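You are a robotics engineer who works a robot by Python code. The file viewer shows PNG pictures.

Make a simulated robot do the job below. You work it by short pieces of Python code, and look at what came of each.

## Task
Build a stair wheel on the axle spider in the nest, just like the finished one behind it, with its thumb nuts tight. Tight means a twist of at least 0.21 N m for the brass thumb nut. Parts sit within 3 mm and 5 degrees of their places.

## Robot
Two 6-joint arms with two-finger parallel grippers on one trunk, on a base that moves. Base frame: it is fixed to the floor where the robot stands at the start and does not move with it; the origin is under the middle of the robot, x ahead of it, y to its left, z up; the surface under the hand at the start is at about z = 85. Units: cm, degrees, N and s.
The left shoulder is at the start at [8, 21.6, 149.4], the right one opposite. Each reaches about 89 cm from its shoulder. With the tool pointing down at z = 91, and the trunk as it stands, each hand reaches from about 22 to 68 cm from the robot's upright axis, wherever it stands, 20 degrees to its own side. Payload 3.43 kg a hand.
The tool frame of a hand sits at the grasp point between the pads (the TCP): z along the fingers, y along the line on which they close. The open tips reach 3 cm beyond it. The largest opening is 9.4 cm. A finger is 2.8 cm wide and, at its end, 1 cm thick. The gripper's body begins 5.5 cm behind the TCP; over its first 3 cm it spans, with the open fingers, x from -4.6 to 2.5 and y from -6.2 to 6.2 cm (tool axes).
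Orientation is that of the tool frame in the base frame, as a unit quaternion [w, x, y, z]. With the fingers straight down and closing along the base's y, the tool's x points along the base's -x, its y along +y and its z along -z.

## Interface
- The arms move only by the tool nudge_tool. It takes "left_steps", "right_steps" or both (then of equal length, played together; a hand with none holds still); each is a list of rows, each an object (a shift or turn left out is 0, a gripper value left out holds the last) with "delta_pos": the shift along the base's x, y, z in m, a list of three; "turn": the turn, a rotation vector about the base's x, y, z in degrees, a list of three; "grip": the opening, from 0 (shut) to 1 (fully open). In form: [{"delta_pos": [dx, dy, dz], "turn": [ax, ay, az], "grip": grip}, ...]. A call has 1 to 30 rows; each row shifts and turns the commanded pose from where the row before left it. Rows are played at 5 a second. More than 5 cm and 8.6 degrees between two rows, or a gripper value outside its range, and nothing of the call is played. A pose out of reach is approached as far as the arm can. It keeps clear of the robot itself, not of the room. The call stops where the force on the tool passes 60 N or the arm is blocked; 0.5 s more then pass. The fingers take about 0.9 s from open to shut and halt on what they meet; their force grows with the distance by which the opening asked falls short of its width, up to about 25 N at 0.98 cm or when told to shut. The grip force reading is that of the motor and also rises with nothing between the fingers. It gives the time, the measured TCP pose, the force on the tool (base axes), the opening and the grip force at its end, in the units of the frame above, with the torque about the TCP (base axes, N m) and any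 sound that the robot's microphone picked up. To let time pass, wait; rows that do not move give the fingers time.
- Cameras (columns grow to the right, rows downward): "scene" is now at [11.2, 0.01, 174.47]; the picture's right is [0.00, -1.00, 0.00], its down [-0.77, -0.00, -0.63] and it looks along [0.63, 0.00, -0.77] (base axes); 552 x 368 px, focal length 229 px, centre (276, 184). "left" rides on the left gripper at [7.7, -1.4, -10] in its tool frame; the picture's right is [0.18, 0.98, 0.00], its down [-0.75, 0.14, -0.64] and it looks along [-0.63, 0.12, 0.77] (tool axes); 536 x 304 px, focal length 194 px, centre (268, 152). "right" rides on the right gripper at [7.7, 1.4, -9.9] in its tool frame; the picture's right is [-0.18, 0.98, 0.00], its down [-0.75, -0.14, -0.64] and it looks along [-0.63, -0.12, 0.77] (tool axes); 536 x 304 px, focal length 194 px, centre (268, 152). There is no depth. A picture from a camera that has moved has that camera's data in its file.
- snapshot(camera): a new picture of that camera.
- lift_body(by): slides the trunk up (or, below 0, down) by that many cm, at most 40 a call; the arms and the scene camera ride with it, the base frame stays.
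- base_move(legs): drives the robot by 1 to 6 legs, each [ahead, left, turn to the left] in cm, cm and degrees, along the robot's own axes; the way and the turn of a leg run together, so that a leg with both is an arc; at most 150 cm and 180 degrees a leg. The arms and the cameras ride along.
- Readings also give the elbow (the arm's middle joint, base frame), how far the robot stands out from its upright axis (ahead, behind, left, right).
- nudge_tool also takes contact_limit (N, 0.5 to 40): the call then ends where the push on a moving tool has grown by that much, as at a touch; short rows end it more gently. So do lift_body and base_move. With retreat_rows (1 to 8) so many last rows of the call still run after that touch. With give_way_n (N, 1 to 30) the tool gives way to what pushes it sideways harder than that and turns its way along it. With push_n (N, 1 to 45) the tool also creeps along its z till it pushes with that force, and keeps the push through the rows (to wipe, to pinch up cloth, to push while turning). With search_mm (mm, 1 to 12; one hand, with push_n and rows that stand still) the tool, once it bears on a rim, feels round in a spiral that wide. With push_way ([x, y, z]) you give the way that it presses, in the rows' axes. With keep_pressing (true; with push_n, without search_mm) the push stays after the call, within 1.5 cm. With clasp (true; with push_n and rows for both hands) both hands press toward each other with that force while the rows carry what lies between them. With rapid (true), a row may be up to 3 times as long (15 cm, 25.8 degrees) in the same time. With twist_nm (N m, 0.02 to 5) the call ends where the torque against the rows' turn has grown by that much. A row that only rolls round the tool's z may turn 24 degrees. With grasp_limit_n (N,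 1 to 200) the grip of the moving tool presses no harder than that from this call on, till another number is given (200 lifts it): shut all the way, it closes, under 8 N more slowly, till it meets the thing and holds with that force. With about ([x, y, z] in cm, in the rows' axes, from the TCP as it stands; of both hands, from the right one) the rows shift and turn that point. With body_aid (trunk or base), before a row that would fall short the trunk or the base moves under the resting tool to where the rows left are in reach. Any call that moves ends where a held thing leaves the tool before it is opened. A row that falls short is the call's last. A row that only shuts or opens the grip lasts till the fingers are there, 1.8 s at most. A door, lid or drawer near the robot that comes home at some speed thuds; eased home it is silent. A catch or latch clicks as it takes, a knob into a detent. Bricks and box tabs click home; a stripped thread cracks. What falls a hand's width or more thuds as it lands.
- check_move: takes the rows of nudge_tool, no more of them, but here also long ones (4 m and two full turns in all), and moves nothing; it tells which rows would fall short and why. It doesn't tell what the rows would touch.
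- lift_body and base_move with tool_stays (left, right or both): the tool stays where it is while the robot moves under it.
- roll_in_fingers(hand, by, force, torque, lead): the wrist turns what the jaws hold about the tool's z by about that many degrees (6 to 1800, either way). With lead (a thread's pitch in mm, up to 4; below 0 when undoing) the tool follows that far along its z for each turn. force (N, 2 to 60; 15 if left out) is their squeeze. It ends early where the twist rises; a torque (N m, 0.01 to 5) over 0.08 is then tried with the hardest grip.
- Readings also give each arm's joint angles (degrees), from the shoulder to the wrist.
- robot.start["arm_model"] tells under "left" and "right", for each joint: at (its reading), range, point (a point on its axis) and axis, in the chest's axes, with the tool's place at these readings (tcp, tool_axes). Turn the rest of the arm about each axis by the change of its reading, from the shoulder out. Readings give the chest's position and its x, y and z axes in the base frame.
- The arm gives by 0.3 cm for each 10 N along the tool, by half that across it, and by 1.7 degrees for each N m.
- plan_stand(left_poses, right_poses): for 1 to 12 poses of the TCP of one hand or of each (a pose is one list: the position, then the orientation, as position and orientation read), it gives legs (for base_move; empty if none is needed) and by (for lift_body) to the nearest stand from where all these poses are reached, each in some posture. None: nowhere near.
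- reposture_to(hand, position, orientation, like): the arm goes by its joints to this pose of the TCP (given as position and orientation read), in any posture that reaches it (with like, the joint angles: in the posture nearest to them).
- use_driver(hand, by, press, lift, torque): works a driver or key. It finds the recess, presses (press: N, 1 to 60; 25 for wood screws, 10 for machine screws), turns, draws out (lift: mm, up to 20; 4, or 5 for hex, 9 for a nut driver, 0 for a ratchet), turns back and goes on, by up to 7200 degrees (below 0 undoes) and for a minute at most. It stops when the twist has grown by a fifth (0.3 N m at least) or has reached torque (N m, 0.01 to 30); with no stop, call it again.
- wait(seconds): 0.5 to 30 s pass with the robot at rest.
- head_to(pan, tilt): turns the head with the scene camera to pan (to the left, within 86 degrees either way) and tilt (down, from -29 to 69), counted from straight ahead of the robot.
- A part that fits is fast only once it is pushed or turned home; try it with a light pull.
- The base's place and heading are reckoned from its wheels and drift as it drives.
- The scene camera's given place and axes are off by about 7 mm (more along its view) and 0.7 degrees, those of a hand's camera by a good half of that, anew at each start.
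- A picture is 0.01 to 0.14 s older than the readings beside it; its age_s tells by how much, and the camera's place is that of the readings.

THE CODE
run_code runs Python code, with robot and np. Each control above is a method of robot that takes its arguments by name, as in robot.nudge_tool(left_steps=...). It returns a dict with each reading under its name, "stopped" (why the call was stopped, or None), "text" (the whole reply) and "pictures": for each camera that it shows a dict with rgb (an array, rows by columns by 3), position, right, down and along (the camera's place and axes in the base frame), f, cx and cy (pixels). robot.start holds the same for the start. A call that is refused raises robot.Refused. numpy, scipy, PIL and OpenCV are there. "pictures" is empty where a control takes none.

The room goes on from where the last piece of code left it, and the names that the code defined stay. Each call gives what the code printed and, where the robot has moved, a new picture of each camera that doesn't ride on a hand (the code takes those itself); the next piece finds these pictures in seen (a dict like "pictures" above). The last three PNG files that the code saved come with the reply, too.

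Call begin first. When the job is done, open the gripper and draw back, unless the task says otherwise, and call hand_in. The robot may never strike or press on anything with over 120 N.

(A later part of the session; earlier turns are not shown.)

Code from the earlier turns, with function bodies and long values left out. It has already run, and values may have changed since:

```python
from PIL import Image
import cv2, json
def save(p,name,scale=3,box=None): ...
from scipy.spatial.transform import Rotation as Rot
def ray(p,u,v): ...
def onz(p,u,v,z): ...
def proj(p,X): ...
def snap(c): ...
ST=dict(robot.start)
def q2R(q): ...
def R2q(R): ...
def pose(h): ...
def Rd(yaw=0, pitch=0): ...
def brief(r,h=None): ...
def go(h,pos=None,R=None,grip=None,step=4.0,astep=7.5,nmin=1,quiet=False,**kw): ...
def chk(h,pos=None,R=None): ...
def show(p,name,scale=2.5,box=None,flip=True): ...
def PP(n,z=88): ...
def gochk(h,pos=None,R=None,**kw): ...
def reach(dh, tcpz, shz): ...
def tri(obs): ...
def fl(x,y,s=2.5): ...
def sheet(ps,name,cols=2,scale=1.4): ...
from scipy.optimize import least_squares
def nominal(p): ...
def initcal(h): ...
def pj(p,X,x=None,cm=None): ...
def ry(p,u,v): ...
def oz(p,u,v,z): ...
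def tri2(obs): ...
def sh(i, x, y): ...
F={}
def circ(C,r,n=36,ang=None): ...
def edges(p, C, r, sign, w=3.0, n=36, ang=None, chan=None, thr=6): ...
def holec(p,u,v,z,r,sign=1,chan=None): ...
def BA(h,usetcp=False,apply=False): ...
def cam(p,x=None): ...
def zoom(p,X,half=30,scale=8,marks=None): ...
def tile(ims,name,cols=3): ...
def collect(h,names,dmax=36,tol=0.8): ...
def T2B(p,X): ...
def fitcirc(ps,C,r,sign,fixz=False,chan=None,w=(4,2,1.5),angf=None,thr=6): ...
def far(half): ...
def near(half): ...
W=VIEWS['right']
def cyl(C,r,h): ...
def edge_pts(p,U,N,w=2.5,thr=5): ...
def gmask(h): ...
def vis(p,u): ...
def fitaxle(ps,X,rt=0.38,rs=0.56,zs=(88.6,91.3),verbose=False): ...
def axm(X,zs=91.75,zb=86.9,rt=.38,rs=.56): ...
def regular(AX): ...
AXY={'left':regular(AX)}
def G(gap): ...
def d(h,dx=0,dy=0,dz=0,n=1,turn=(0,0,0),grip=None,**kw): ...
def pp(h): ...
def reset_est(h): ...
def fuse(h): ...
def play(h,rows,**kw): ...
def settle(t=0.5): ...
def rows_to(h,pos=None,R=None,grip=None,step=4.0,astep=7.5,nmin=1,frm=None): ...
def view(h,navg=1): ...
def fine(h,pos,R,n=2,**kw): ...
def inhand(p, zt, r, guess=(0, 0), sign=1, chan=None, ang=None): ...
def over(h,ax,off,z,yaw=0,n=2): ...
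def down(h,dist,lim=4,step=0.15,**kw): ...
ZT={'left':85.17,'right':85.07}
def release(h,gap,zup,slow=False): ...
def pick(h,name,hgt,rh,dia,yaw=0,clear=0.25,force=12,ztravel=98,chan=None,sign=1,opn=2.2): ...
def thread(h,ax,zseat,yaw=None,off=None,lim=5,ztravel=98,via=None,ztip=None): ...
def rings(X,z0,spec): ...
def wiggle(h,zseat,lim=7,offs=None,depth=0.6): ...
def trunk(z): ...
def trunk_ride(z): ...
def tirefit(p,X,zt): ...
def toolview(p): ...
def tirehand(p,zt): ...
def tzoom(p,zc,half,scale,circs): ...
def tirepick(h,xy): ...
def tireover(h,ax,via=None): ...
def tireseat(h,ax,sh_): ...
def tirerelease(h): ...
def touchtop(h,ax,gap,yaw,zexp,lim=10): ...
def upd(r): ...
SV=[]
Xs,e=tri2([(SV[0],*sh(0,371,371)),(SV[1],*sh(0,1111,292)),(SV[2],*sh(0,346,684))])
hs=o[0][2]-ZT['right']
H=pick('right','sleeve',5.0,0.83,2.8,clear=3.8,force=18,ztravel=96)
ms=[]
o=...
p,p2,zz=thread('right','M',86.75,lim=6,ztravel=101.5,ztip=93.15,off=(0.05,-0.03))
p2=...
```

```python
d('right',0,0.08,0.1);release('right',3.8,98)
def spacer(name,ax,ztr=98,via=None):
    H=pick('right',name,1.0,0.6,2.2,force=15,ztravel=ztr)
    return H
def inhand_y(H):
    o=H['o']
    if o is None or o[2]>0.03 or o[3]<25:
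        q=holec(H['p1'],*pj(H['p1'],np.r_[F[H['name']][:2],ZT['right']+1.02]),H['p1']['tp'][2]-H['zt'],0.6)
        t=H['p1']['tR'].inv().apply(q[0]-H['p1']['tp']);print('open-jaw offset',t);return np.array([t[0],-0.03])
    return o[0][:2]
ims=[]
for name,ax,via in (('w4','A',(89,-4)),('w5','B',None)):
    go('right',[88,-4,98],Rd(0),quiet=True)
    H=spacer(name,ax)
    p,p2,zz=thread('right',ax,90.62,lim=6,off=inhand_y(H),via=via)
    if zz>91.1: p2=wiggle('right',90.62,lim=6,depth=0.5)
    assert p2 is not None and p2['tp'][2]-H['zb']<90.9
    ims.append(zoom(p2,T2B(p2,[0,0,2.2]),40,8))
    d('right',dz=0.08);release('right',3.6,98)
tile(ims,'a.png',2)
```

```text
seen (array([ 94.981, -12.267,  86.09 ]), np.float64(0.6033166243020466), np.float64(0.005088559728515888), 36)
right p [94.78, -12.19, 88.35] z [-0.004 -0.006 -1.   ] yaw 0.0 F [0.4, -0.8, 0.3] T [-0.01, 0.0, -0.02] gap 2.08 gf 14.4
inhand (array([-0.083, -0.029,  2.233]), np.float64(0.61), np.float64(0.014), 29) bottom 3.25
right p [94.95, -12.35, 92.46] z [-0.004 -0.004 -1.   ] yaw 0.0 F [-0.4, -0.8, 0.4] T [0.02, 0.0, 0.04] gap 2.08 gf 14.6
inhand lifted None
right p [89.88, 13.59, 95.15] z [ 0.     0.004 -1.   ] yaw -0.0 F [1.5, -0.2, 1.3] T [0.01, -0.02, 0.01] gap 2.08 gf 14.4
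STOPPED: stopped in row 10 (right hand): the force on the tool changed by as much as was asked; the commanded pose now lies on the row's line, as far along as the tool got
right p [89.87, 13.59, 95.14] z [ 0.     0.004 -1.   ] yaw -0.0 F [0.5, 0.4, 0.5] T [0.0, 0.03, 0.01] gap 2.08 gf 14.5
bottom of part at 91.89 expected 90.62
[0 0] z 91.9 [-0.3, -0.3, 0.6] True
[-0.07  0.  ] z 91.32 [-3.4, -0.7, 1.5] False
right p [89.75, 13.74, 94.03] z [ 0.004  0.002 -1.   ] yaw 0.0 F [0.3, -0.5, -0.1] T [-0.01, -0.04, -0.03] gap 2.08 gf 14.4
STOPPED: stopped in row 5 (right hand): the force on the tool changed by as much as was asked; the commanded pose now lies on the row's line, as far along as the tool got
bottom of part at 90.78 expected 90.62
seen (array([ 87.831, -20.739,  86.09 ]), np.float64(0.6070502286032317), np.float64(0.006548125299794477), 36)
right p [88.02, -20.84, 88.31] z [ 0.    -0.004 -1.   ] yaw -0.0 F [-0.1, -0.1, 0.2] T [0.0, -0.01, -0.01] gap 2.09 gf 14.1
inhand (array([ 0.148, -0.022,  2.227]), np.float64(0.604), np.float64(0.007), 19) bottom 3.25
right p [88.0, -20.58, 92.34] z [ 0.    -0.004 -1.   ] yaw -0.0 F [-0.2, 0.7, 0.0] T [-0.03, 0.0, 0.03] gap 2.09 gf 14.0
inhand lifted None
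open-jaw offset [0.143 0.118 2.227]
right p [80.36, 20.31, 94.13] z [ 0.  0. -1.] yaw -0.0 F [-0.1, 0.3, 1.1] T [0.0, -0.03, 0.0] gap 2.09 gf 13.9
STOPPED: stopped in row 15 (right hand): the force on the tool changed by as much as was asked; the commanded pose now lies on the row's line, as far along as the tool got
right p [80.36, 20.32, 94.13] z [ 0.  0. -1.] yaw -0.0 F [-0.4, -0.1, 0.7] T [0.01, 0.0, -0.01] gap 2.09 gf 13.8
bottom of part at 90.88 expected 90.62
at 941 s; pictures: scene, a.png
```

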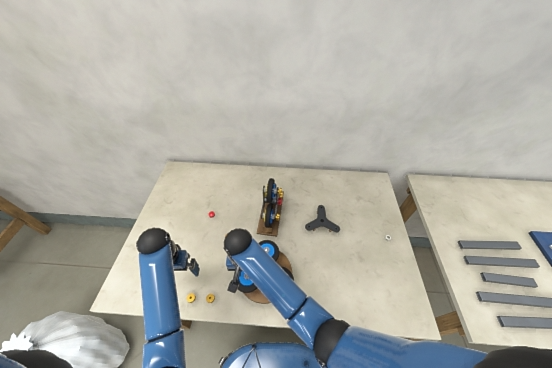

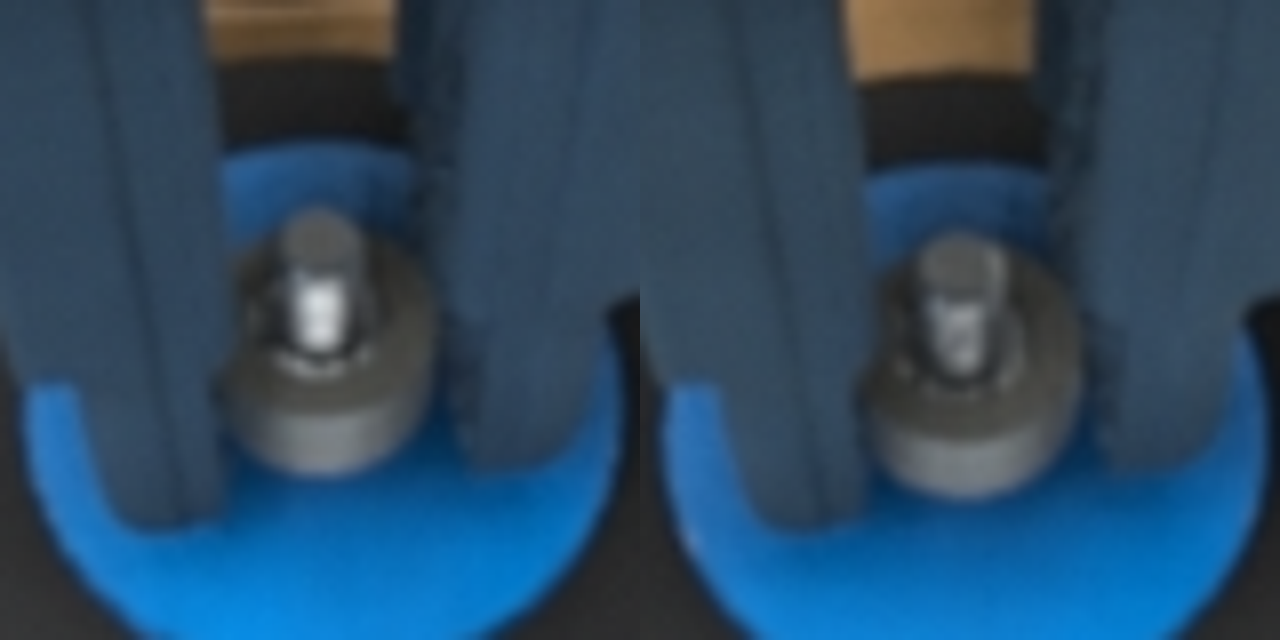

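```python
gochk('left',[88,44,101],Rd(0,35))
go('right',[84,-10,98],Rd(0),quiet=True)
gochk('right',[94,-34,96],Rd(0))
trunk(141)
H=pick('right','w6',1.0,0.6,2.2,force=15,ztravel=94)
off=inhand_y(H)
gochk('right',[88,-24,95],Rd(0))
trunk(150.2)
p,p2,zz=thread('right','C',90.62,lim=6,off=off)
if zz>91.1: p2=wiggle('right',90.62,lim=6,depth=0.5)
assert p2 is not None and p2['tp'][2]-H['zb']<90.95
d('right',dz=0.08);release('right',3.6,98)
go('right',[81,14.3,97.5],Rd(0),grip=1,quiet=True);p=view('right',2);show(p,'a.png')
```

```text
left p [87.82, 44.08, 101.08] z [ 0.574  0.002 -0.819] yaw 0.3 F [-0.2, 0.1, -0.9] T [-0.02, 0.02, -0.02] gap 9.38 gf 0.2
right p [93.87, -34.33, 95.79] z [-0.002  0.002 -1.   ] yaw -0.0 F [0.0, -0.4, 0.0] T [0.02, 0.01, -0.03] gap 3.58 gf 0.0
left p [87.9, 43.98, 101.13] z [ 0.574  0.004 -0.819] yaw 0.4 F [0.0, 0.5, 0.5] T [0.01, -0.01, 0.0] gap 9.38 gf 0.0
right p [93.8, -34.35, 95.8] z [ 0.  0. -1.] yaw -0.0 F [0.2, -0.7, 1.0] T [0.02, 0.02, -0.02] gap 3.58 gf 0.1
chest [41.8, 10.66, 141.2] elbows [49.29, 32.08, 104.63] [65.88, -19.58, 110.11] None
seen (array([ 97.494, -37.656,  86.09 ]), np.float64(0.6076375334399875), np.float64(0.005604716815496079), 36)
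right p [97.45, -37.63, 88.42] z [-0.002  0.    -1.   ] yaw -0.0 F [-0.1, -1.2, -0.6] T [-0.03, 0.02, -0.01] gap 2.1 gf 14.2
inhand (array([ 0.033, -0.034,  2.251]), np.float64(0.616), np.float64(0.015), 21) bottom 3.27
right p [97.34, -37.54, 92.44] z [-0.002  0.    -1.   ] yaw -0.0 F [0.1, -0.5, 0.3] T [-0.01, 0.03, -0.01] gap 2.1 gf 13.8
inhand lifted None
open-jaw offset [ 0.095 -0.078  2.251]
right p [88.13, -23.94, 95.03] z [-0.002  0.002 -1.   ] yaw -0.0 F [-0.4, -0.2, -0.5] T [0.0, 0.0, 0.03] gap 2.1 gf 14.1
left p [87.94, 44.18, 101.1] z [ 0.574  0.003 -0.819] yaw 0.3 F [0.0, 0.0, 0.2] T [0.0, -0.02, -0.02] gap 9.38 gf 0.0
right p [88.07, -24.04, 95.02] z [-0.002  0.    -1.   ] yaw -0.0 F [0.5, -0.2, 0.7] T [-0.03, 0.03, -0.03] gap 2.1 gf 14.4
chest [41.8, 10.75, 150.02] elbows [46.99, 31.33, 113.53] [58.02, -13.77, 114.74] None
right p [79.28, 8.77, 94.93] z [ 0.002  0.002 -1.   ] yaw 0.0 F [-0.5, 0.0, -0.2] T [0.03, 0.0, 0.04] gap 2.1 gf 14.5
STOPPED: stopped in row 11 (right hand): the force on the tool changed by as much as was asked; the commanded pose now lies on the row's line, as far along as the tool got
right p [79.18, 8.73, 95.12] z [ 0.002  0.002 -1.   ] yaw 0.0 F [1.0, 0.7, 0.1] T [-0.01, 0.0, -0.03] gap 2.1 gf 14.3
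bottom of part at 91.85 expected 90.62
[0 0] z 91.84 [0.4, 0.1, 0.7] True
[-0.07  0.  ] z 91.77 [-0.7, 0.6, 0.7] True
[ 0.   -0.08] z 91.3 [-0.5, -0.2, -0.4] False
right p [79.08, 8.78, 93.92] z [ 0.002  0.004 -1.   ] yaw 0.1 F [-0.4, -0.3, 1.7] T [0.04, -0.01, 0.02] gap 2.07 gf 14.0
STOPPED: stopped in row 5 (right hand): the force on the tool changed by as much as was asked; the commanded pose now lies on the row's line, as far along as the tool got
bottom of part at 90.65 expected 90.62
at 988 s; pictures: scene, a.png
```

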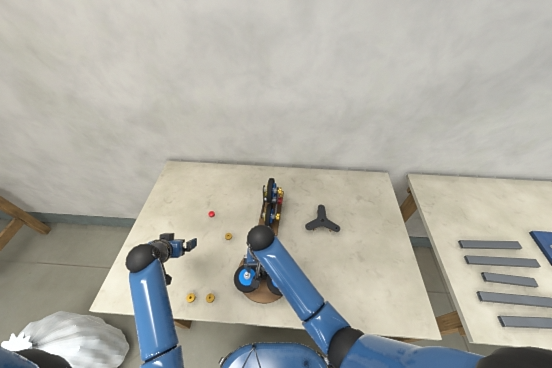

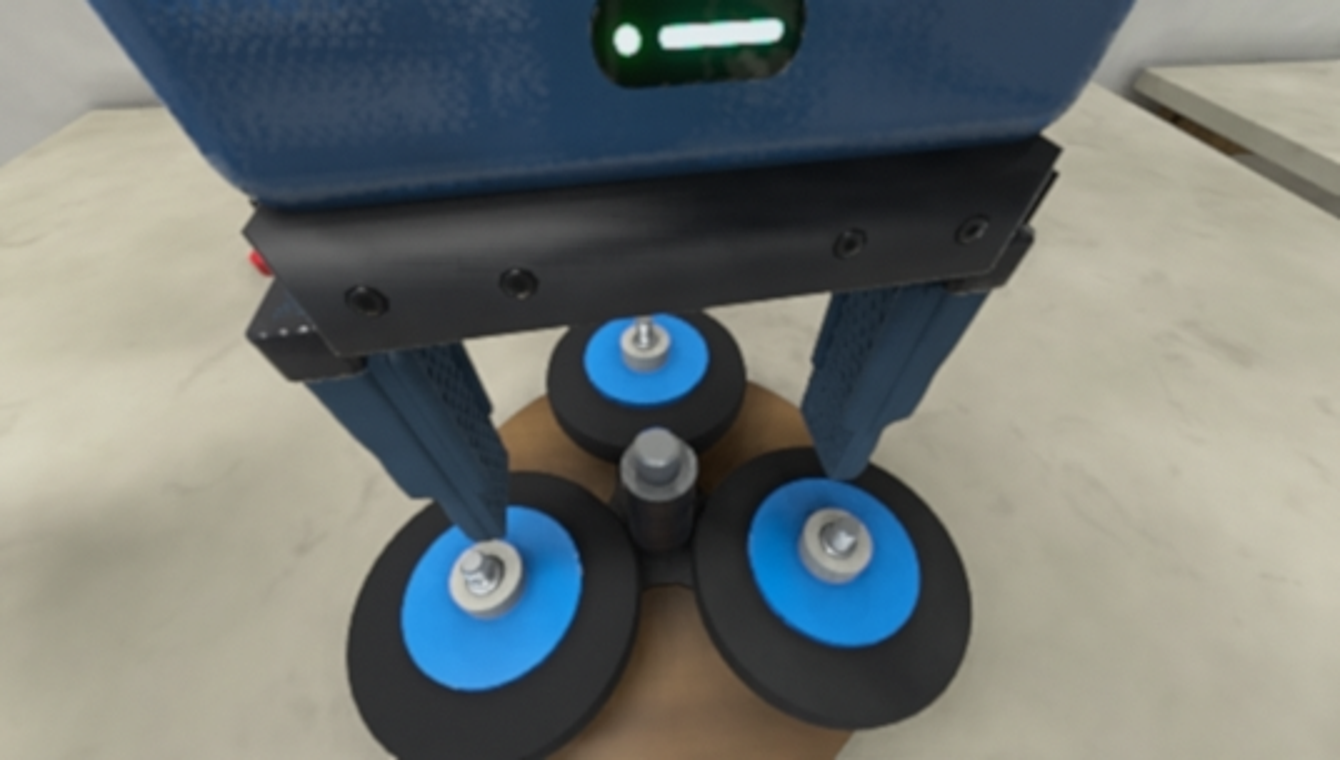

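```python
NV=[p]
for pos,yaw in [([86,14,97.5],0),([82,16,97.5],-60),([84,13,97.5],60),([84,13,97.5],120)]:
    if gochk('right',pos,Rd(yaw,0),quiet=True) is not None: NV.append(view('right',2))
go('right',[86,-6,98],Rd(0),quiet=True)
gochk('right',[101,-10,96],Rd(0))
trunk(136)
OV=[]
for pos,yaw in [([106,-10.3,94],0),([109,-10.3,94.5],0),([106.5,-11,93],-60),([106.5,-11,93],-120),([106.5,-11,93],-20),([106.5,-11,93],60)]:
    if gochk('right',pos,Rd(yaw,0),quiet=True) is not None: OV.append(view('right',2))
sheet(OV[:4],'a.png');sheet(OV[4:],'b.png')
```

```text
right p [101.07, -10.05, 96.24] z [-0.002  0.002 -1.   ] yaw 0.1 F [-0.3, 0.2, 0.4] T [0.02, 0.0, -0.02] gap 9.41 gf 0.1
left p [87.87, 43.99, 101.1] z [ 0.574  0.001 -0.819] yaw 0.2 F [-0.3, -0.2, -0.8] T [0.0, 0.01, -0.01] gap 9.38 gf 0.0
right p [100.99, -9.96, 96.14] z [ 0.004  0.002 -1.   ] yaw 0.1 F [0.6, 0.0, 0.0] T [-0.01, -0.02, 0.01] gap 9.41 gf 0.2
chest [41.74, 10.76, 136.05] elbows [51.74, 33.22, 99.9] [70.65, -10.53, 106.2] None
at 1022 s; pictures: scene, a.png, b.png
```

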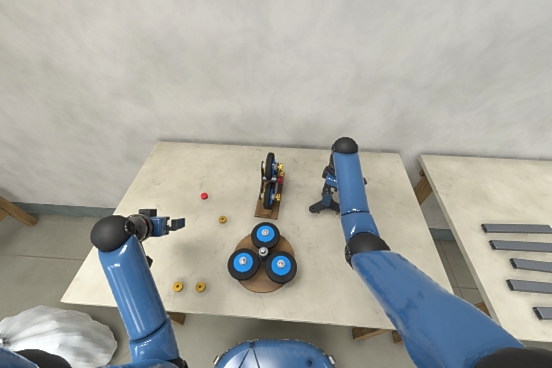

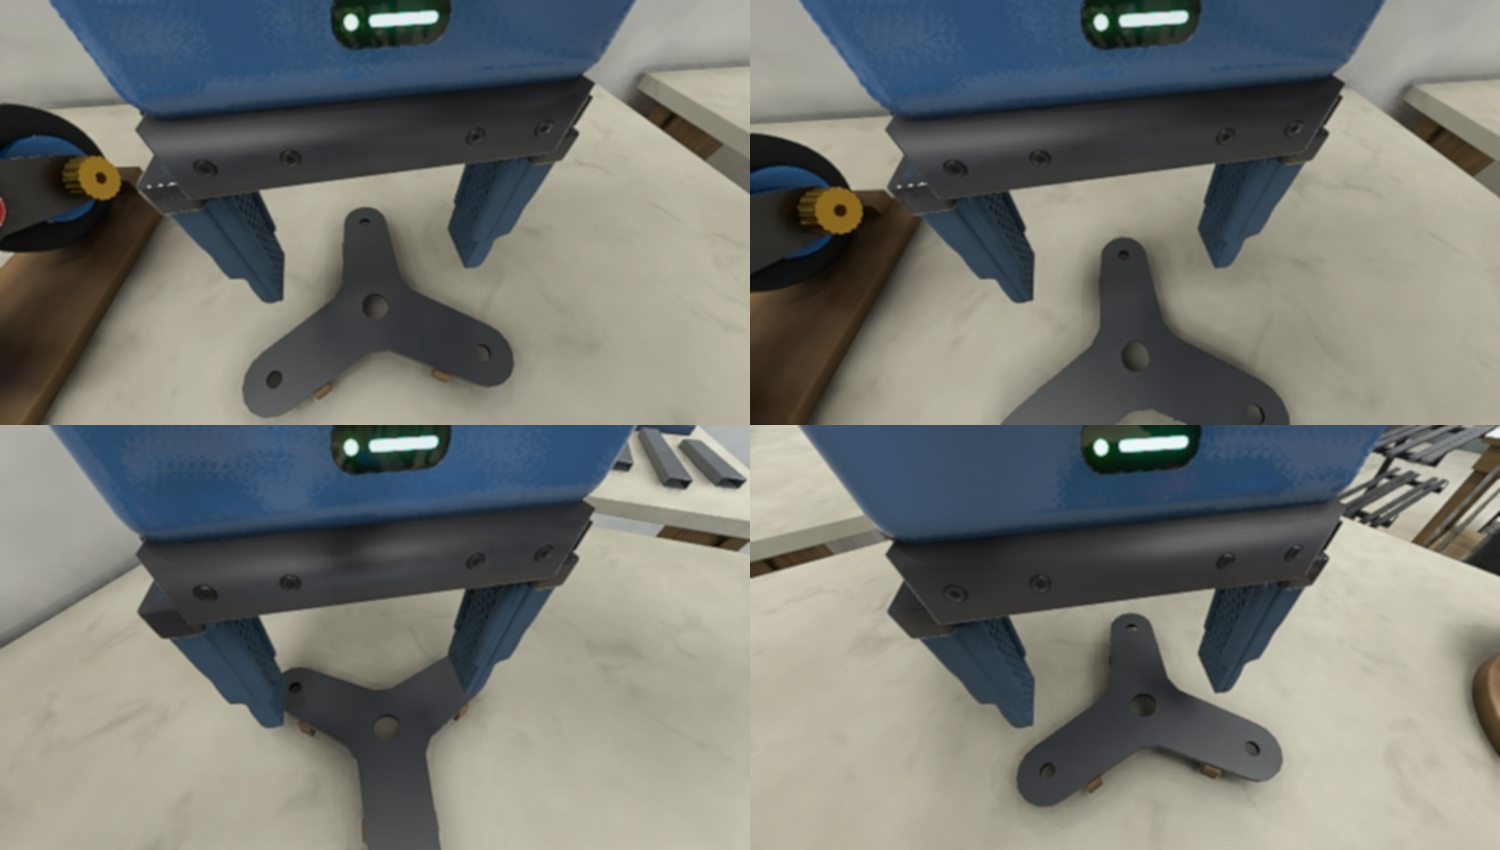

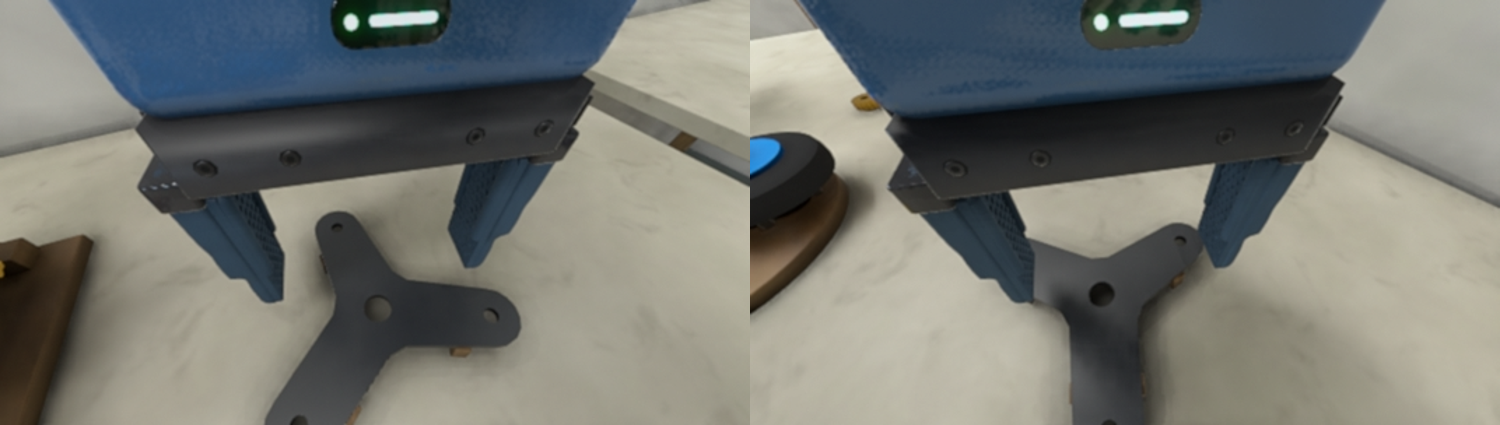

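```python
cl={'M':{0:(375,305),1:(1135,356),2:(386,726),3:(1143,705),4:(378,308),5:(1101,294)},
'A':{0:(365,221),1:(1123,255),2:(294,687),3:(1047,770),4:(336,227),5:(1180,240)},
'B':{0:(274,379),3:(1252,748)},'C':{0:(483,353),3:(1131,627),4:(491,315)}}
OS={}
for n,dd in cl.items():
    OS[n],e=tri2([(OV[i],*sh(i,*c)) for i,c in dd.items()]);print(n,OS[n],e)
def rect(p,C,z,half=11,res=40,R=None):
    g=np.arange(-half,half,1/res);X,Y=np.meshgrid(-g,-g,indexing='ij')
    P=np.stack([C[0]+X,C[1]+Y,0*X+z],-1);U=pj(p,P)
    im=cv2.remap(p['rgb'],(U[...,0]-.5).astype(np.float32),(U[...,1]-.5).astype(np.float32),cv2.INTER_CUBIC)
    return im
def grid(im,res=40):
    im=im.copy();n=im.shape[0]
    for k in range(0,n,res):
        for j in range(0,n,res): cv2.circle(im,(k,j),1,(255,0,0),-1)
    return im
zt=np.mean([OS[n][2] for n in 'MA']);print(zt)
tile([grid(rect(OV[0],OS['M'],zt)),grid(rect(OV[3],OS['M'],zt))],'a.png',2)
tile([zoom(W[9],OS['M']+[-3,0,-.5],60,8),zoom(W[8],OS['M']+[-2,-4,-.5],60,8)],'b.png',2)
```

```text
M [105.145 -10.395  87.043] [[-0.1, -1.3], [-0.3, -1.2], [0.2, 0.1], [0.1, -0.1], [0.5, 1.4], [-0.1, 0.6]]
A [111.809 -10.918  87.211] [[-0.1, -1.2], [-0.2, -0.9], [0.5, 0.8], [0.5, -0.8], [-0.3, 1.0], [0.5, 0.7]]
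B [102.316  -4.339  87.236] [[-0.3, 0.2], [-0.3, -0.1]]
C [101.277 -15.833  87.149] [[-0.2, -0.4], [-0.5, -0.4], [-0.2, 1.0]]
87.12683435251685
at 1022 s; pictures: a.png, b.png
```

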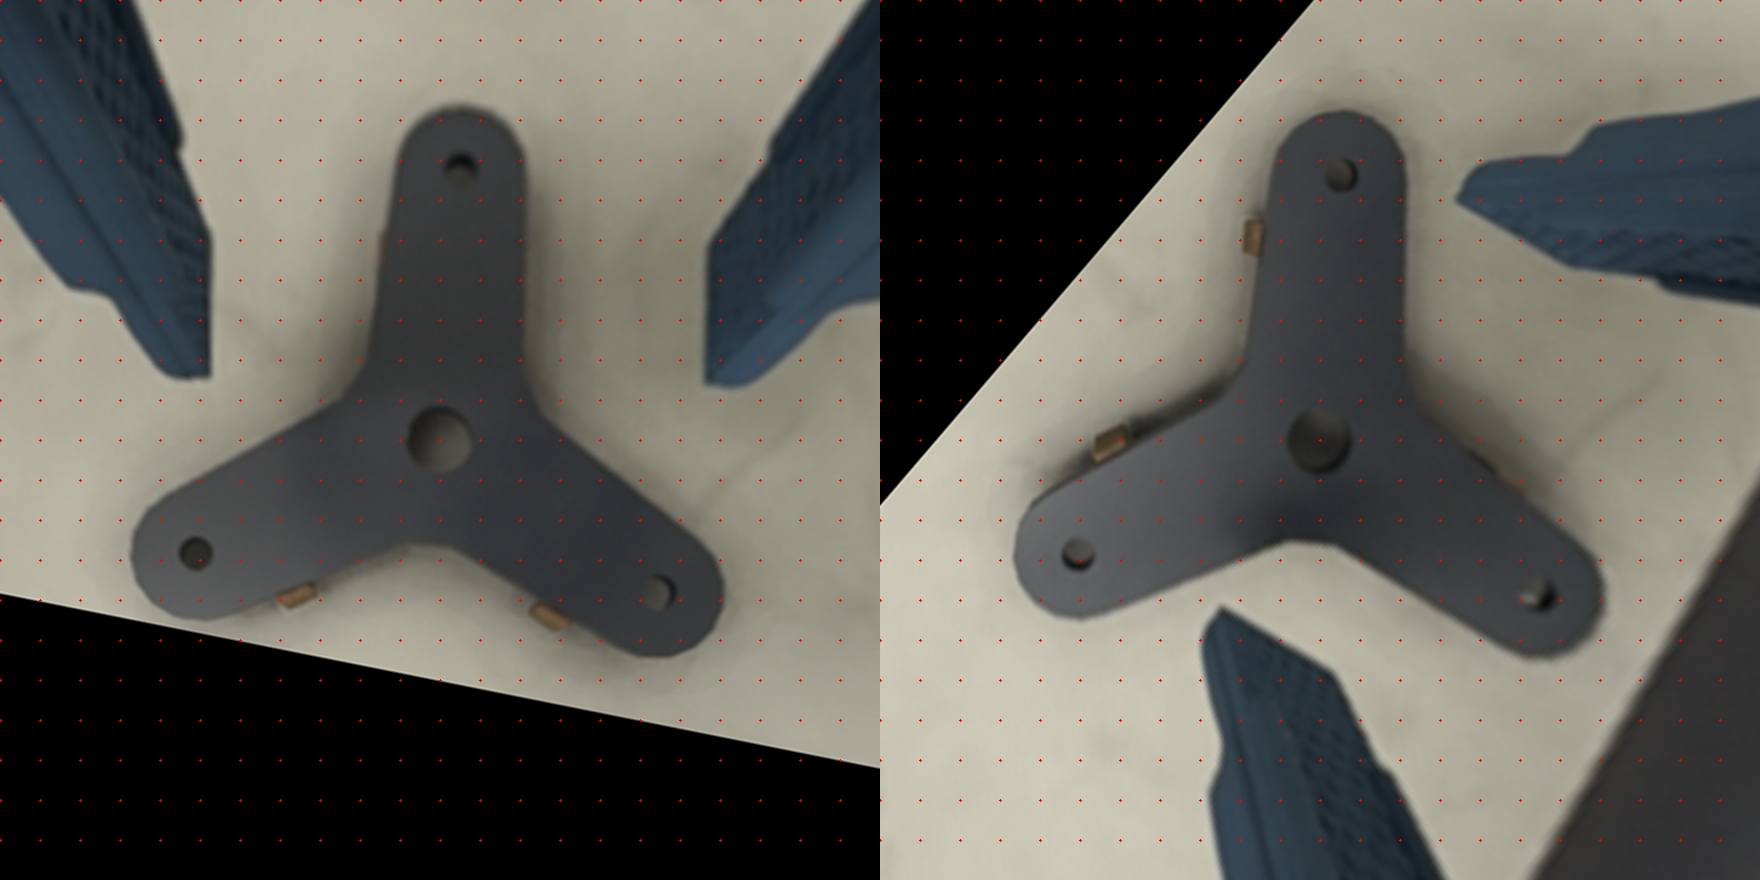

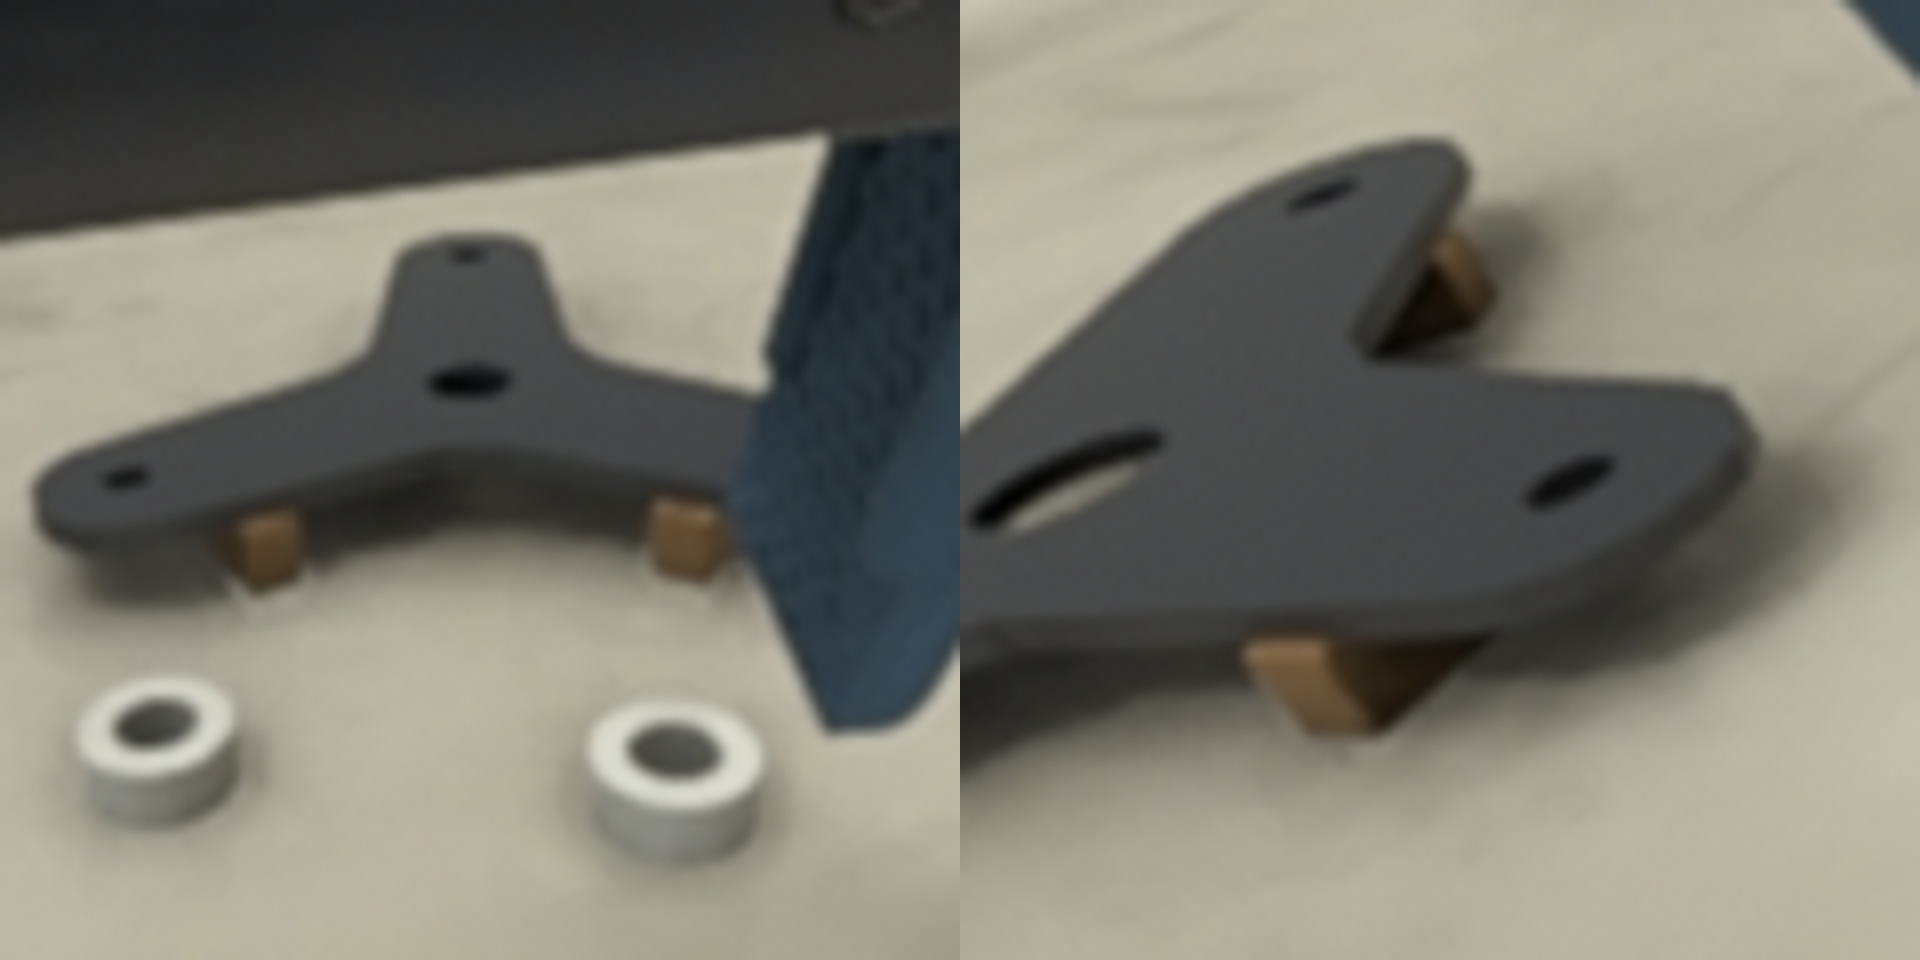

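```python
def fittip(ps,X,r,half=85):
    return fitcirc(ps,X,r,0,True,angf=far(half),w=(2.5,1.5),thr=4)
TT={}
for n in 'ABCM':
    X=np.r_[AXY['right'][n],93.1 if n=='M' else 92.92]
    ps=[p for p in NV if vis(p,pj(p,X)) and vis(p,pj(p,X+[0,0,.6]))]
    o=fittip(ps,X,0.78 if n=='M' else 0.34);TT[n]=o[0];print(n,len(ps),o)
AN=regular(TT);print(AN)
tile([zoom(p,TT[n],16,12,[circ(np.r_[AN[n],TT[n][2]],0.8 if n=='M' else .38,20)]) for p in NV[:3] for n in 'ABCM'],'b.png',4)
OSr=regular(OS)
ang=np.degrees(np.arctan2(*(OSr['A']-OSr['M'])[::-1]));u=(OSr['A']-OSr['M']);u/=np.linalg.norm(u)
gp=OSr['M']+3.25*u;print(gp,ang)
go('right',[*gp,93],Rd(ang),grip=G(6.0),quiet=True);settle()
fine('right',[*gp,91],Rd(ang))
p=view('right',2)
tile([grid(rect(p,[*gp],87.15,9,40))],'a.png',1)
```

```text
A 4 (array([89.955, 13.6  , 92.92 ]), np.float64(0.436), 0.041, 76)
B 2 (array([80.27 , 20.428, 92.92 ]), np.float64(0.424), 0.025, 40)
C 5 (array([79.198,  8.706, 92.92 ]), np.float64(0.383), 0.021, 73)
M 5 (array([83.058, 14.238, 93.1  ]), np.float64(0.832), 0.025, 98)
[83.12  14.243] -5.316564090688611 6.820106383864039 [-0.044  0.011  0.002  0.012 -0.02  -0.028  0.062  0.005]
{'A': array([89.911, 13.611]), 'B': array([80.272, 20.44 ]), 'C': array([79.177,  8.678]), 'M': array([83.12 , 14.243])}
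[105.137 -10.371] -4.956554807265079 6.680350071097248 [-0.017 -0.031 -0.007  0.02   0.032 -0.013 -0.008  0.024]
[108.375 -10.652] -4.956554807265086
at 1028 s; pictures: scene, b.png, a.png
```

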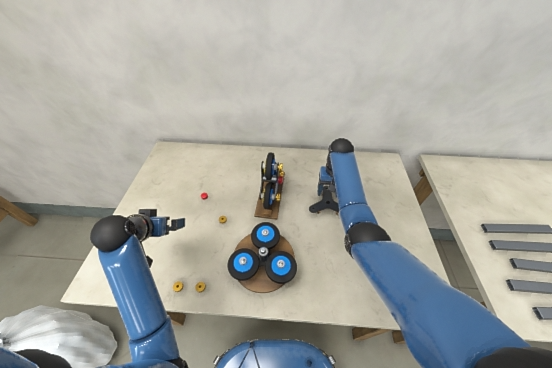

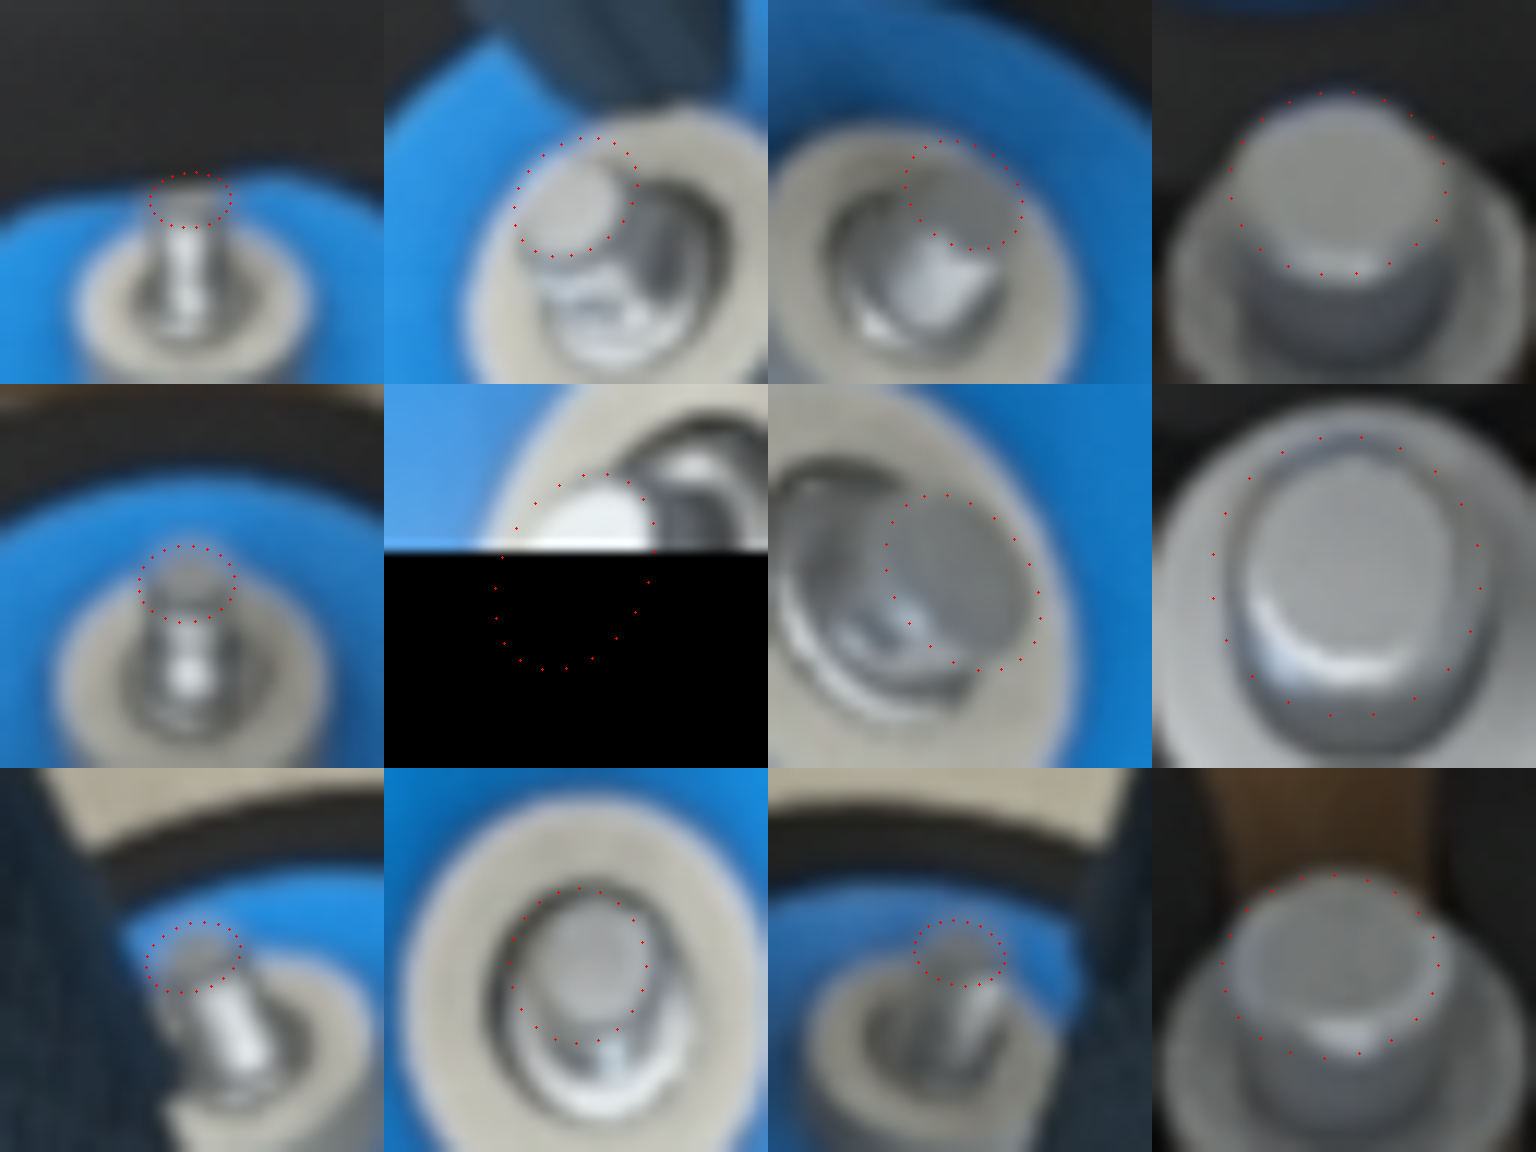

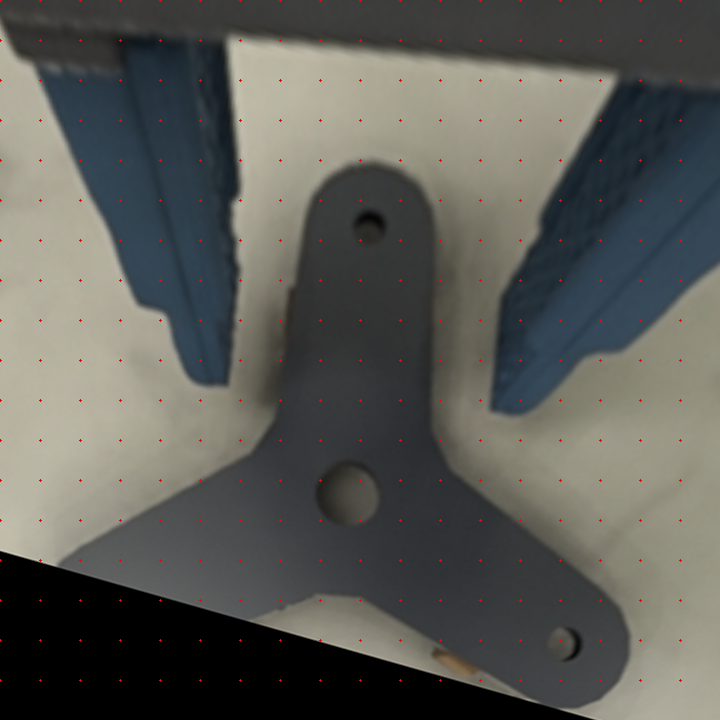

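```python
PL={'M':(0,0,0.83),'A':(6.8,0,0.43),'B':(-3.4,5.889,0.43),'C':(-3.4,-5.889,0.43)}
def plate_outline():
    P=[];N=[]
    for k in range(3):
        a=k*2*np.pi/3;Rk=np.array([[np.cos(a),-np.sin(a)],[np.sin(a),np.cos(a)]])
        for sg in(1,-1):
            for r in np.linspace(2.3,6.6,8):
                if 4.3<r<5.8: continue
                P.append(Rk@[r,sg*(2.0-(r-1.82)*0.0815)]);N.append(Rk@[0.081,sg*0.997])
        for t in np.radians(np.linspace(-70,70,9)):
            P.append(Rk@[6.8+1.6*np.cos(t),1.6*np.sin(t)]);N.append(Rk@[np.cos(t),np.sin(t)])
    return np.array(P),np.array(N)
def platefit(p,x0,tilt=False,holes='MABC'):
    # tool-fixed frame (base axes at yaw 0): x=[x,y,z,yaw,pitch,roll]
    q=toolview(p);x=np.array(x0,float)
    def T(x,P): return Rot.from_euler('zyx',x[3:6],degrees=True).apply(np.c_[P,np.zeros(len(P))])+x[:3]
    for w in(4,2,1.5):
        D=[]
        for n in holes:
            cx,cy,r=PL[n];a=np.linspace(0,2*np.pi,24,endpoint=False);P=np.c_[cx+r*np.cos(a),cy+r*np.sin(a)];P2=np.c_[cx+r*1.1*np.cos(a),cy+r*1.1*np.sin(a)]
            U=pj(q,T(x,P));N=pj(q,T(x,P2))-U;N/=np.linalg.norm(N,axis=1)[:,None]
            for e in edge_pts(q,U,N,w,thr=3):
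                if e is not None: D.append(np.r_[ry(q,*e)[0],ry(q,*e)[1],cx,cy,r])
        D=np.array(D)
        def res(y):
            xx=np.r_[y,x[len(y):]];Rm=Rot.from_euler('zyx',xx[3:6],degrees=True).inv();o=Rm.apply(D[:,:3]-xx[:3]);dd=Rm.apply(D[:,3:6])
            Q=o+dd*(-o[:,2]/dd[:,2])[:,None];return np.linalg.norm(Q[:,:2]-D[:,6:8],axis=1)-D[:,8]
        s=least_squares(res,x[:6 if tilt else 4],loss='cauchy',f_scale=0.03);x[:len(s.x)]=s.x
    mk=[T(x,circ([*PL[n][:2],0],PL[n][2],20)[:,:2]) for n in PL]+[T(x,plate_outline()[0])]
    return x,np.median(abs(s.fun)).round(3),len(D),q,mk
def drawfull(q,mk,scale=3,box=(100,0,440,200)):
    a=np.array(Image.fromarray(q['rgb']).crop(box).resize(((box[2]-box[0])*scale,(box[3]-box[1])*scale),Image.BICUBIC))
    for m in mk:
        for u in pj(q,m): cv2.circle(a,(int((u[0]-box[0])*scale),int((u[1]-box[1])*scale)),1,(255,0,0),-1)
    return a[::-1,::-1].copy()
o=platefit(p,[-3.3,0,-3.9,0,0,0],holes='MAC');print(o[:3],'plate top z',p['est'][2]+o[0][2])
d('right',grip=G(5.2))
r=go('right',[*gp,88.8],Rd(ang),step=0.3,contact_limit=4)
assert not r['stopped']
p1=view('right',2)
d('right',grip=0,grasp_limit_n=200);settle(1);p2=view('right',2);brief(ST,'right')
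d('right',dz=0.8,n=4);settle(2);p3=view('right',2);brief(ST,'right')
for q in(p1,p2,p3):
    o=platefit(q,[-3.3,0,-1.85,0,0,0],holes='MAC');print(o[:3])
tile([drawfull(o[3],o[4],4)],'a.png',1)
```

```text
(array([-3.234, -0.047, -4.114,  0.154,  0.   ,  0.   ]), np.float64(0.012), 66) plate top z 86.87377889337354
right p [108.36, -10.51, 88.87] z [ 0.002 -0.    -1.   ] yaw -5.2 F [0.4, 0.6, -1.0] T [-0.01, -0.01, -0.02] gap 5.21 gf 0.1
right p [108.33, -10.55, 88.78] z [-0.    -0.002 -1.   ] yaw -5.2 F [-0.7, -3.7, 0.5] T [0.0, -0.04, 0.04] gap 4.0 gf 25.2
right p [108.36, -10.55, 88.79] z [-0.01  0.   -1.  ] yaw -5.2 F [-2.1, -1.6, -16.4] T [-0.03, 0.16, 0.04] gap 4.0 gf 24.4
(array([-3.167, -0.15 , -2.021,  0.278,  0.   ,  0.   ]), np.float64(0.008), 65)
(array([-3.182, -0.031, -1.977,  0.422,  0.   ,  0.   ]), np.float64(0.008), 65)
(array([-3.179, -0.006, -1.986,  0.217,  0.   ,  0.   ]), np.float64(0.015), 57)
at 1037 s; pictures: scene, a.png
```

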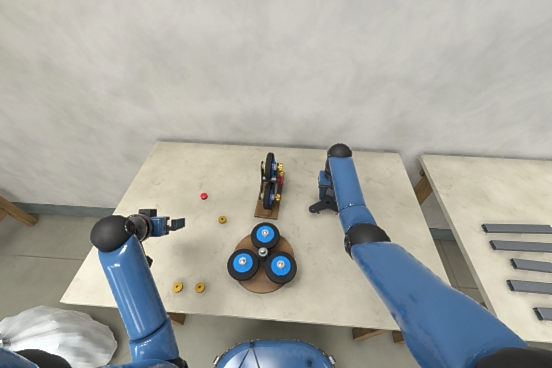

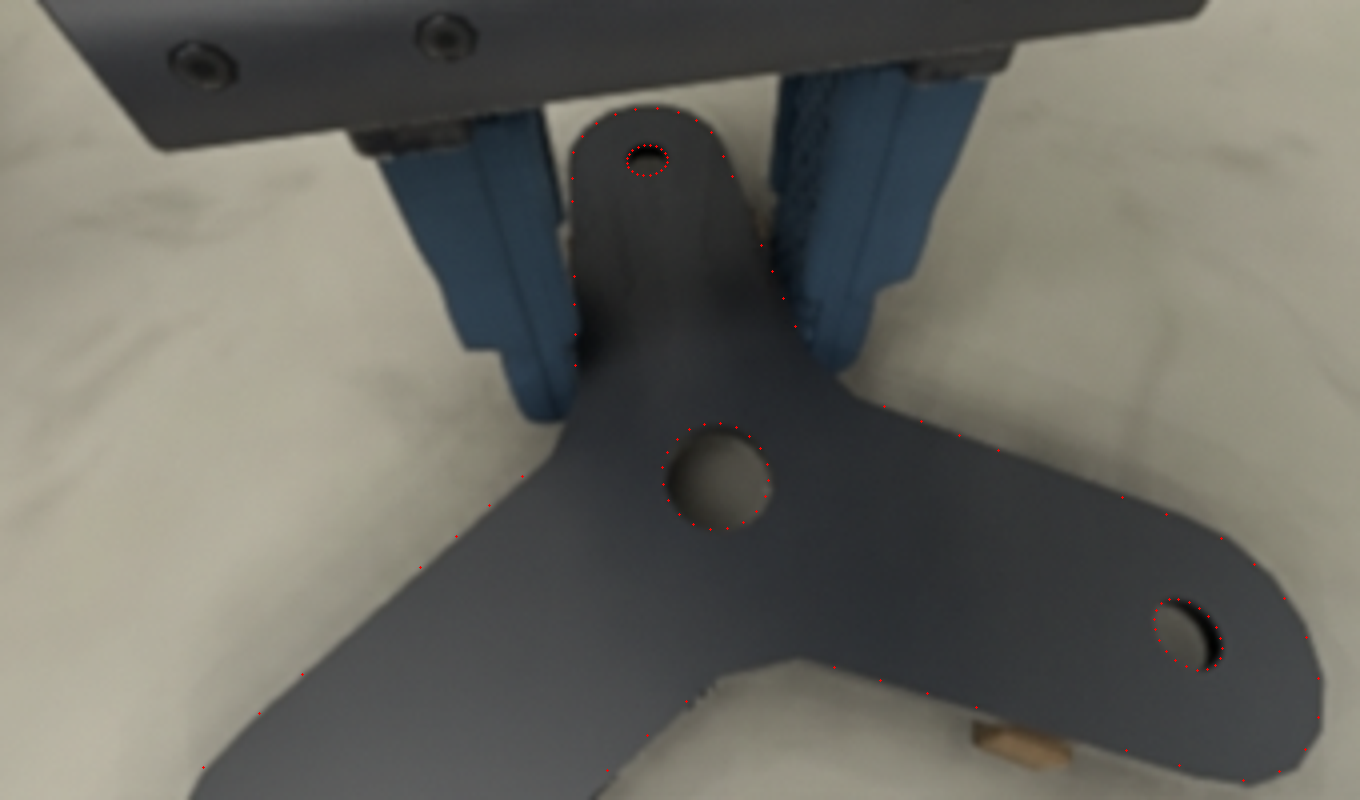

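```python
d('right',dz=-0.8,n=3);settle();brief(ST,'right')
d('right',grip=G(5.2));settle(1);brief(ST,'right')
p=view('right',2);o=platefit(p,[-3.2,0,-2,0,0,0],holes='MAC');print(o[:3])
x=o[0];sv=Rot.from_euler('z',ang,degrees=True).apply([x[0]+2.98,x[1],0]);print(sv)
d('right',sv[0],sv[1],0,n=2)
p=view('right',2);o=platefit(p,[-3.0,0,-2,0,0,0],holes='MAC');print(o[:3])
d('right',grip=0);settle(1);brief(ST,'right')
r=d('right',dz=0.8,n=8,contact_limit=7);settle(1);p3=view('right',2);brief(r,'right');brief(ST,'right')
o=platefit(p3,[-3.0,0,-2,0,0,0],holes='MAC');print(o[:3]);print(platefit(p3,o[0],True,'MAC')[:3])
tile([drawfull(o[3],o[4],4)],'a.png',1)
```

```text
right p [108.35, -10.55, 88.79] z [-0.008  0.    -1.   ] yaw -5.2 F [-4.5, -1.8, -0.5] T [-0.01, 0.26, 0.0] gap 4.0 gf 24.5
right p [108.39, -10.78, 88.7] z [-0.002  0.    -1.   ] yaw -5.0 F [0.4, 0.3, 1.0] T [-0.02, -0.02, 0.0] gap 5.16 gf 0.1
(array([-3.098,  0.004, -2.002,  0.393,  0.   ,  0.   ]), np.float64(0.008), 64)
[-0.117  0.014  0.   ]
(array([-3.123,  0.004, -1.965,  0.383,  0.   ,  0.   ]), np.float64(0.012), 66)
right p [108.2, -10.74, 88.71] z [-0.002  0.    -1.   ] yaw -5.0 F [3.1, 0.6, 0.5] T [0.0, -0.04, -0.02] gap 3.97 gf 25.1
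right p [108.21, -10.74, 88.71] z [-0.002  0.    -1.   ] yaw -5.0 F [2.3, 0.6, 0.1] T [-0.03, 0.05, -0.01] gap 3.97 gf 25.4
STOPPED: stopped in row 5 (right hand): the force on the tool changed by as much as was asked; the commanded pose now lies on the row's line, as far along as the tool got
right p [108.21, -10.74, 88.71] z [-0.002  0.    -1.   ] yaw -5.0 F [2.4, 0.7, -0.6] T [-0.02, -0.01, -0.02] gap 3.97 gf 25.2
(array([-3.178, -0.025, -1.919,  0.413,  0.   ,  0.   ]), np.float64(0.01), 57)
(array([-3.187, -0.048, -1.978,  0.627, -0.641, -0.257]), np.float64(0.006), 58)
at 1048 s; pictures: scene, a.png
```

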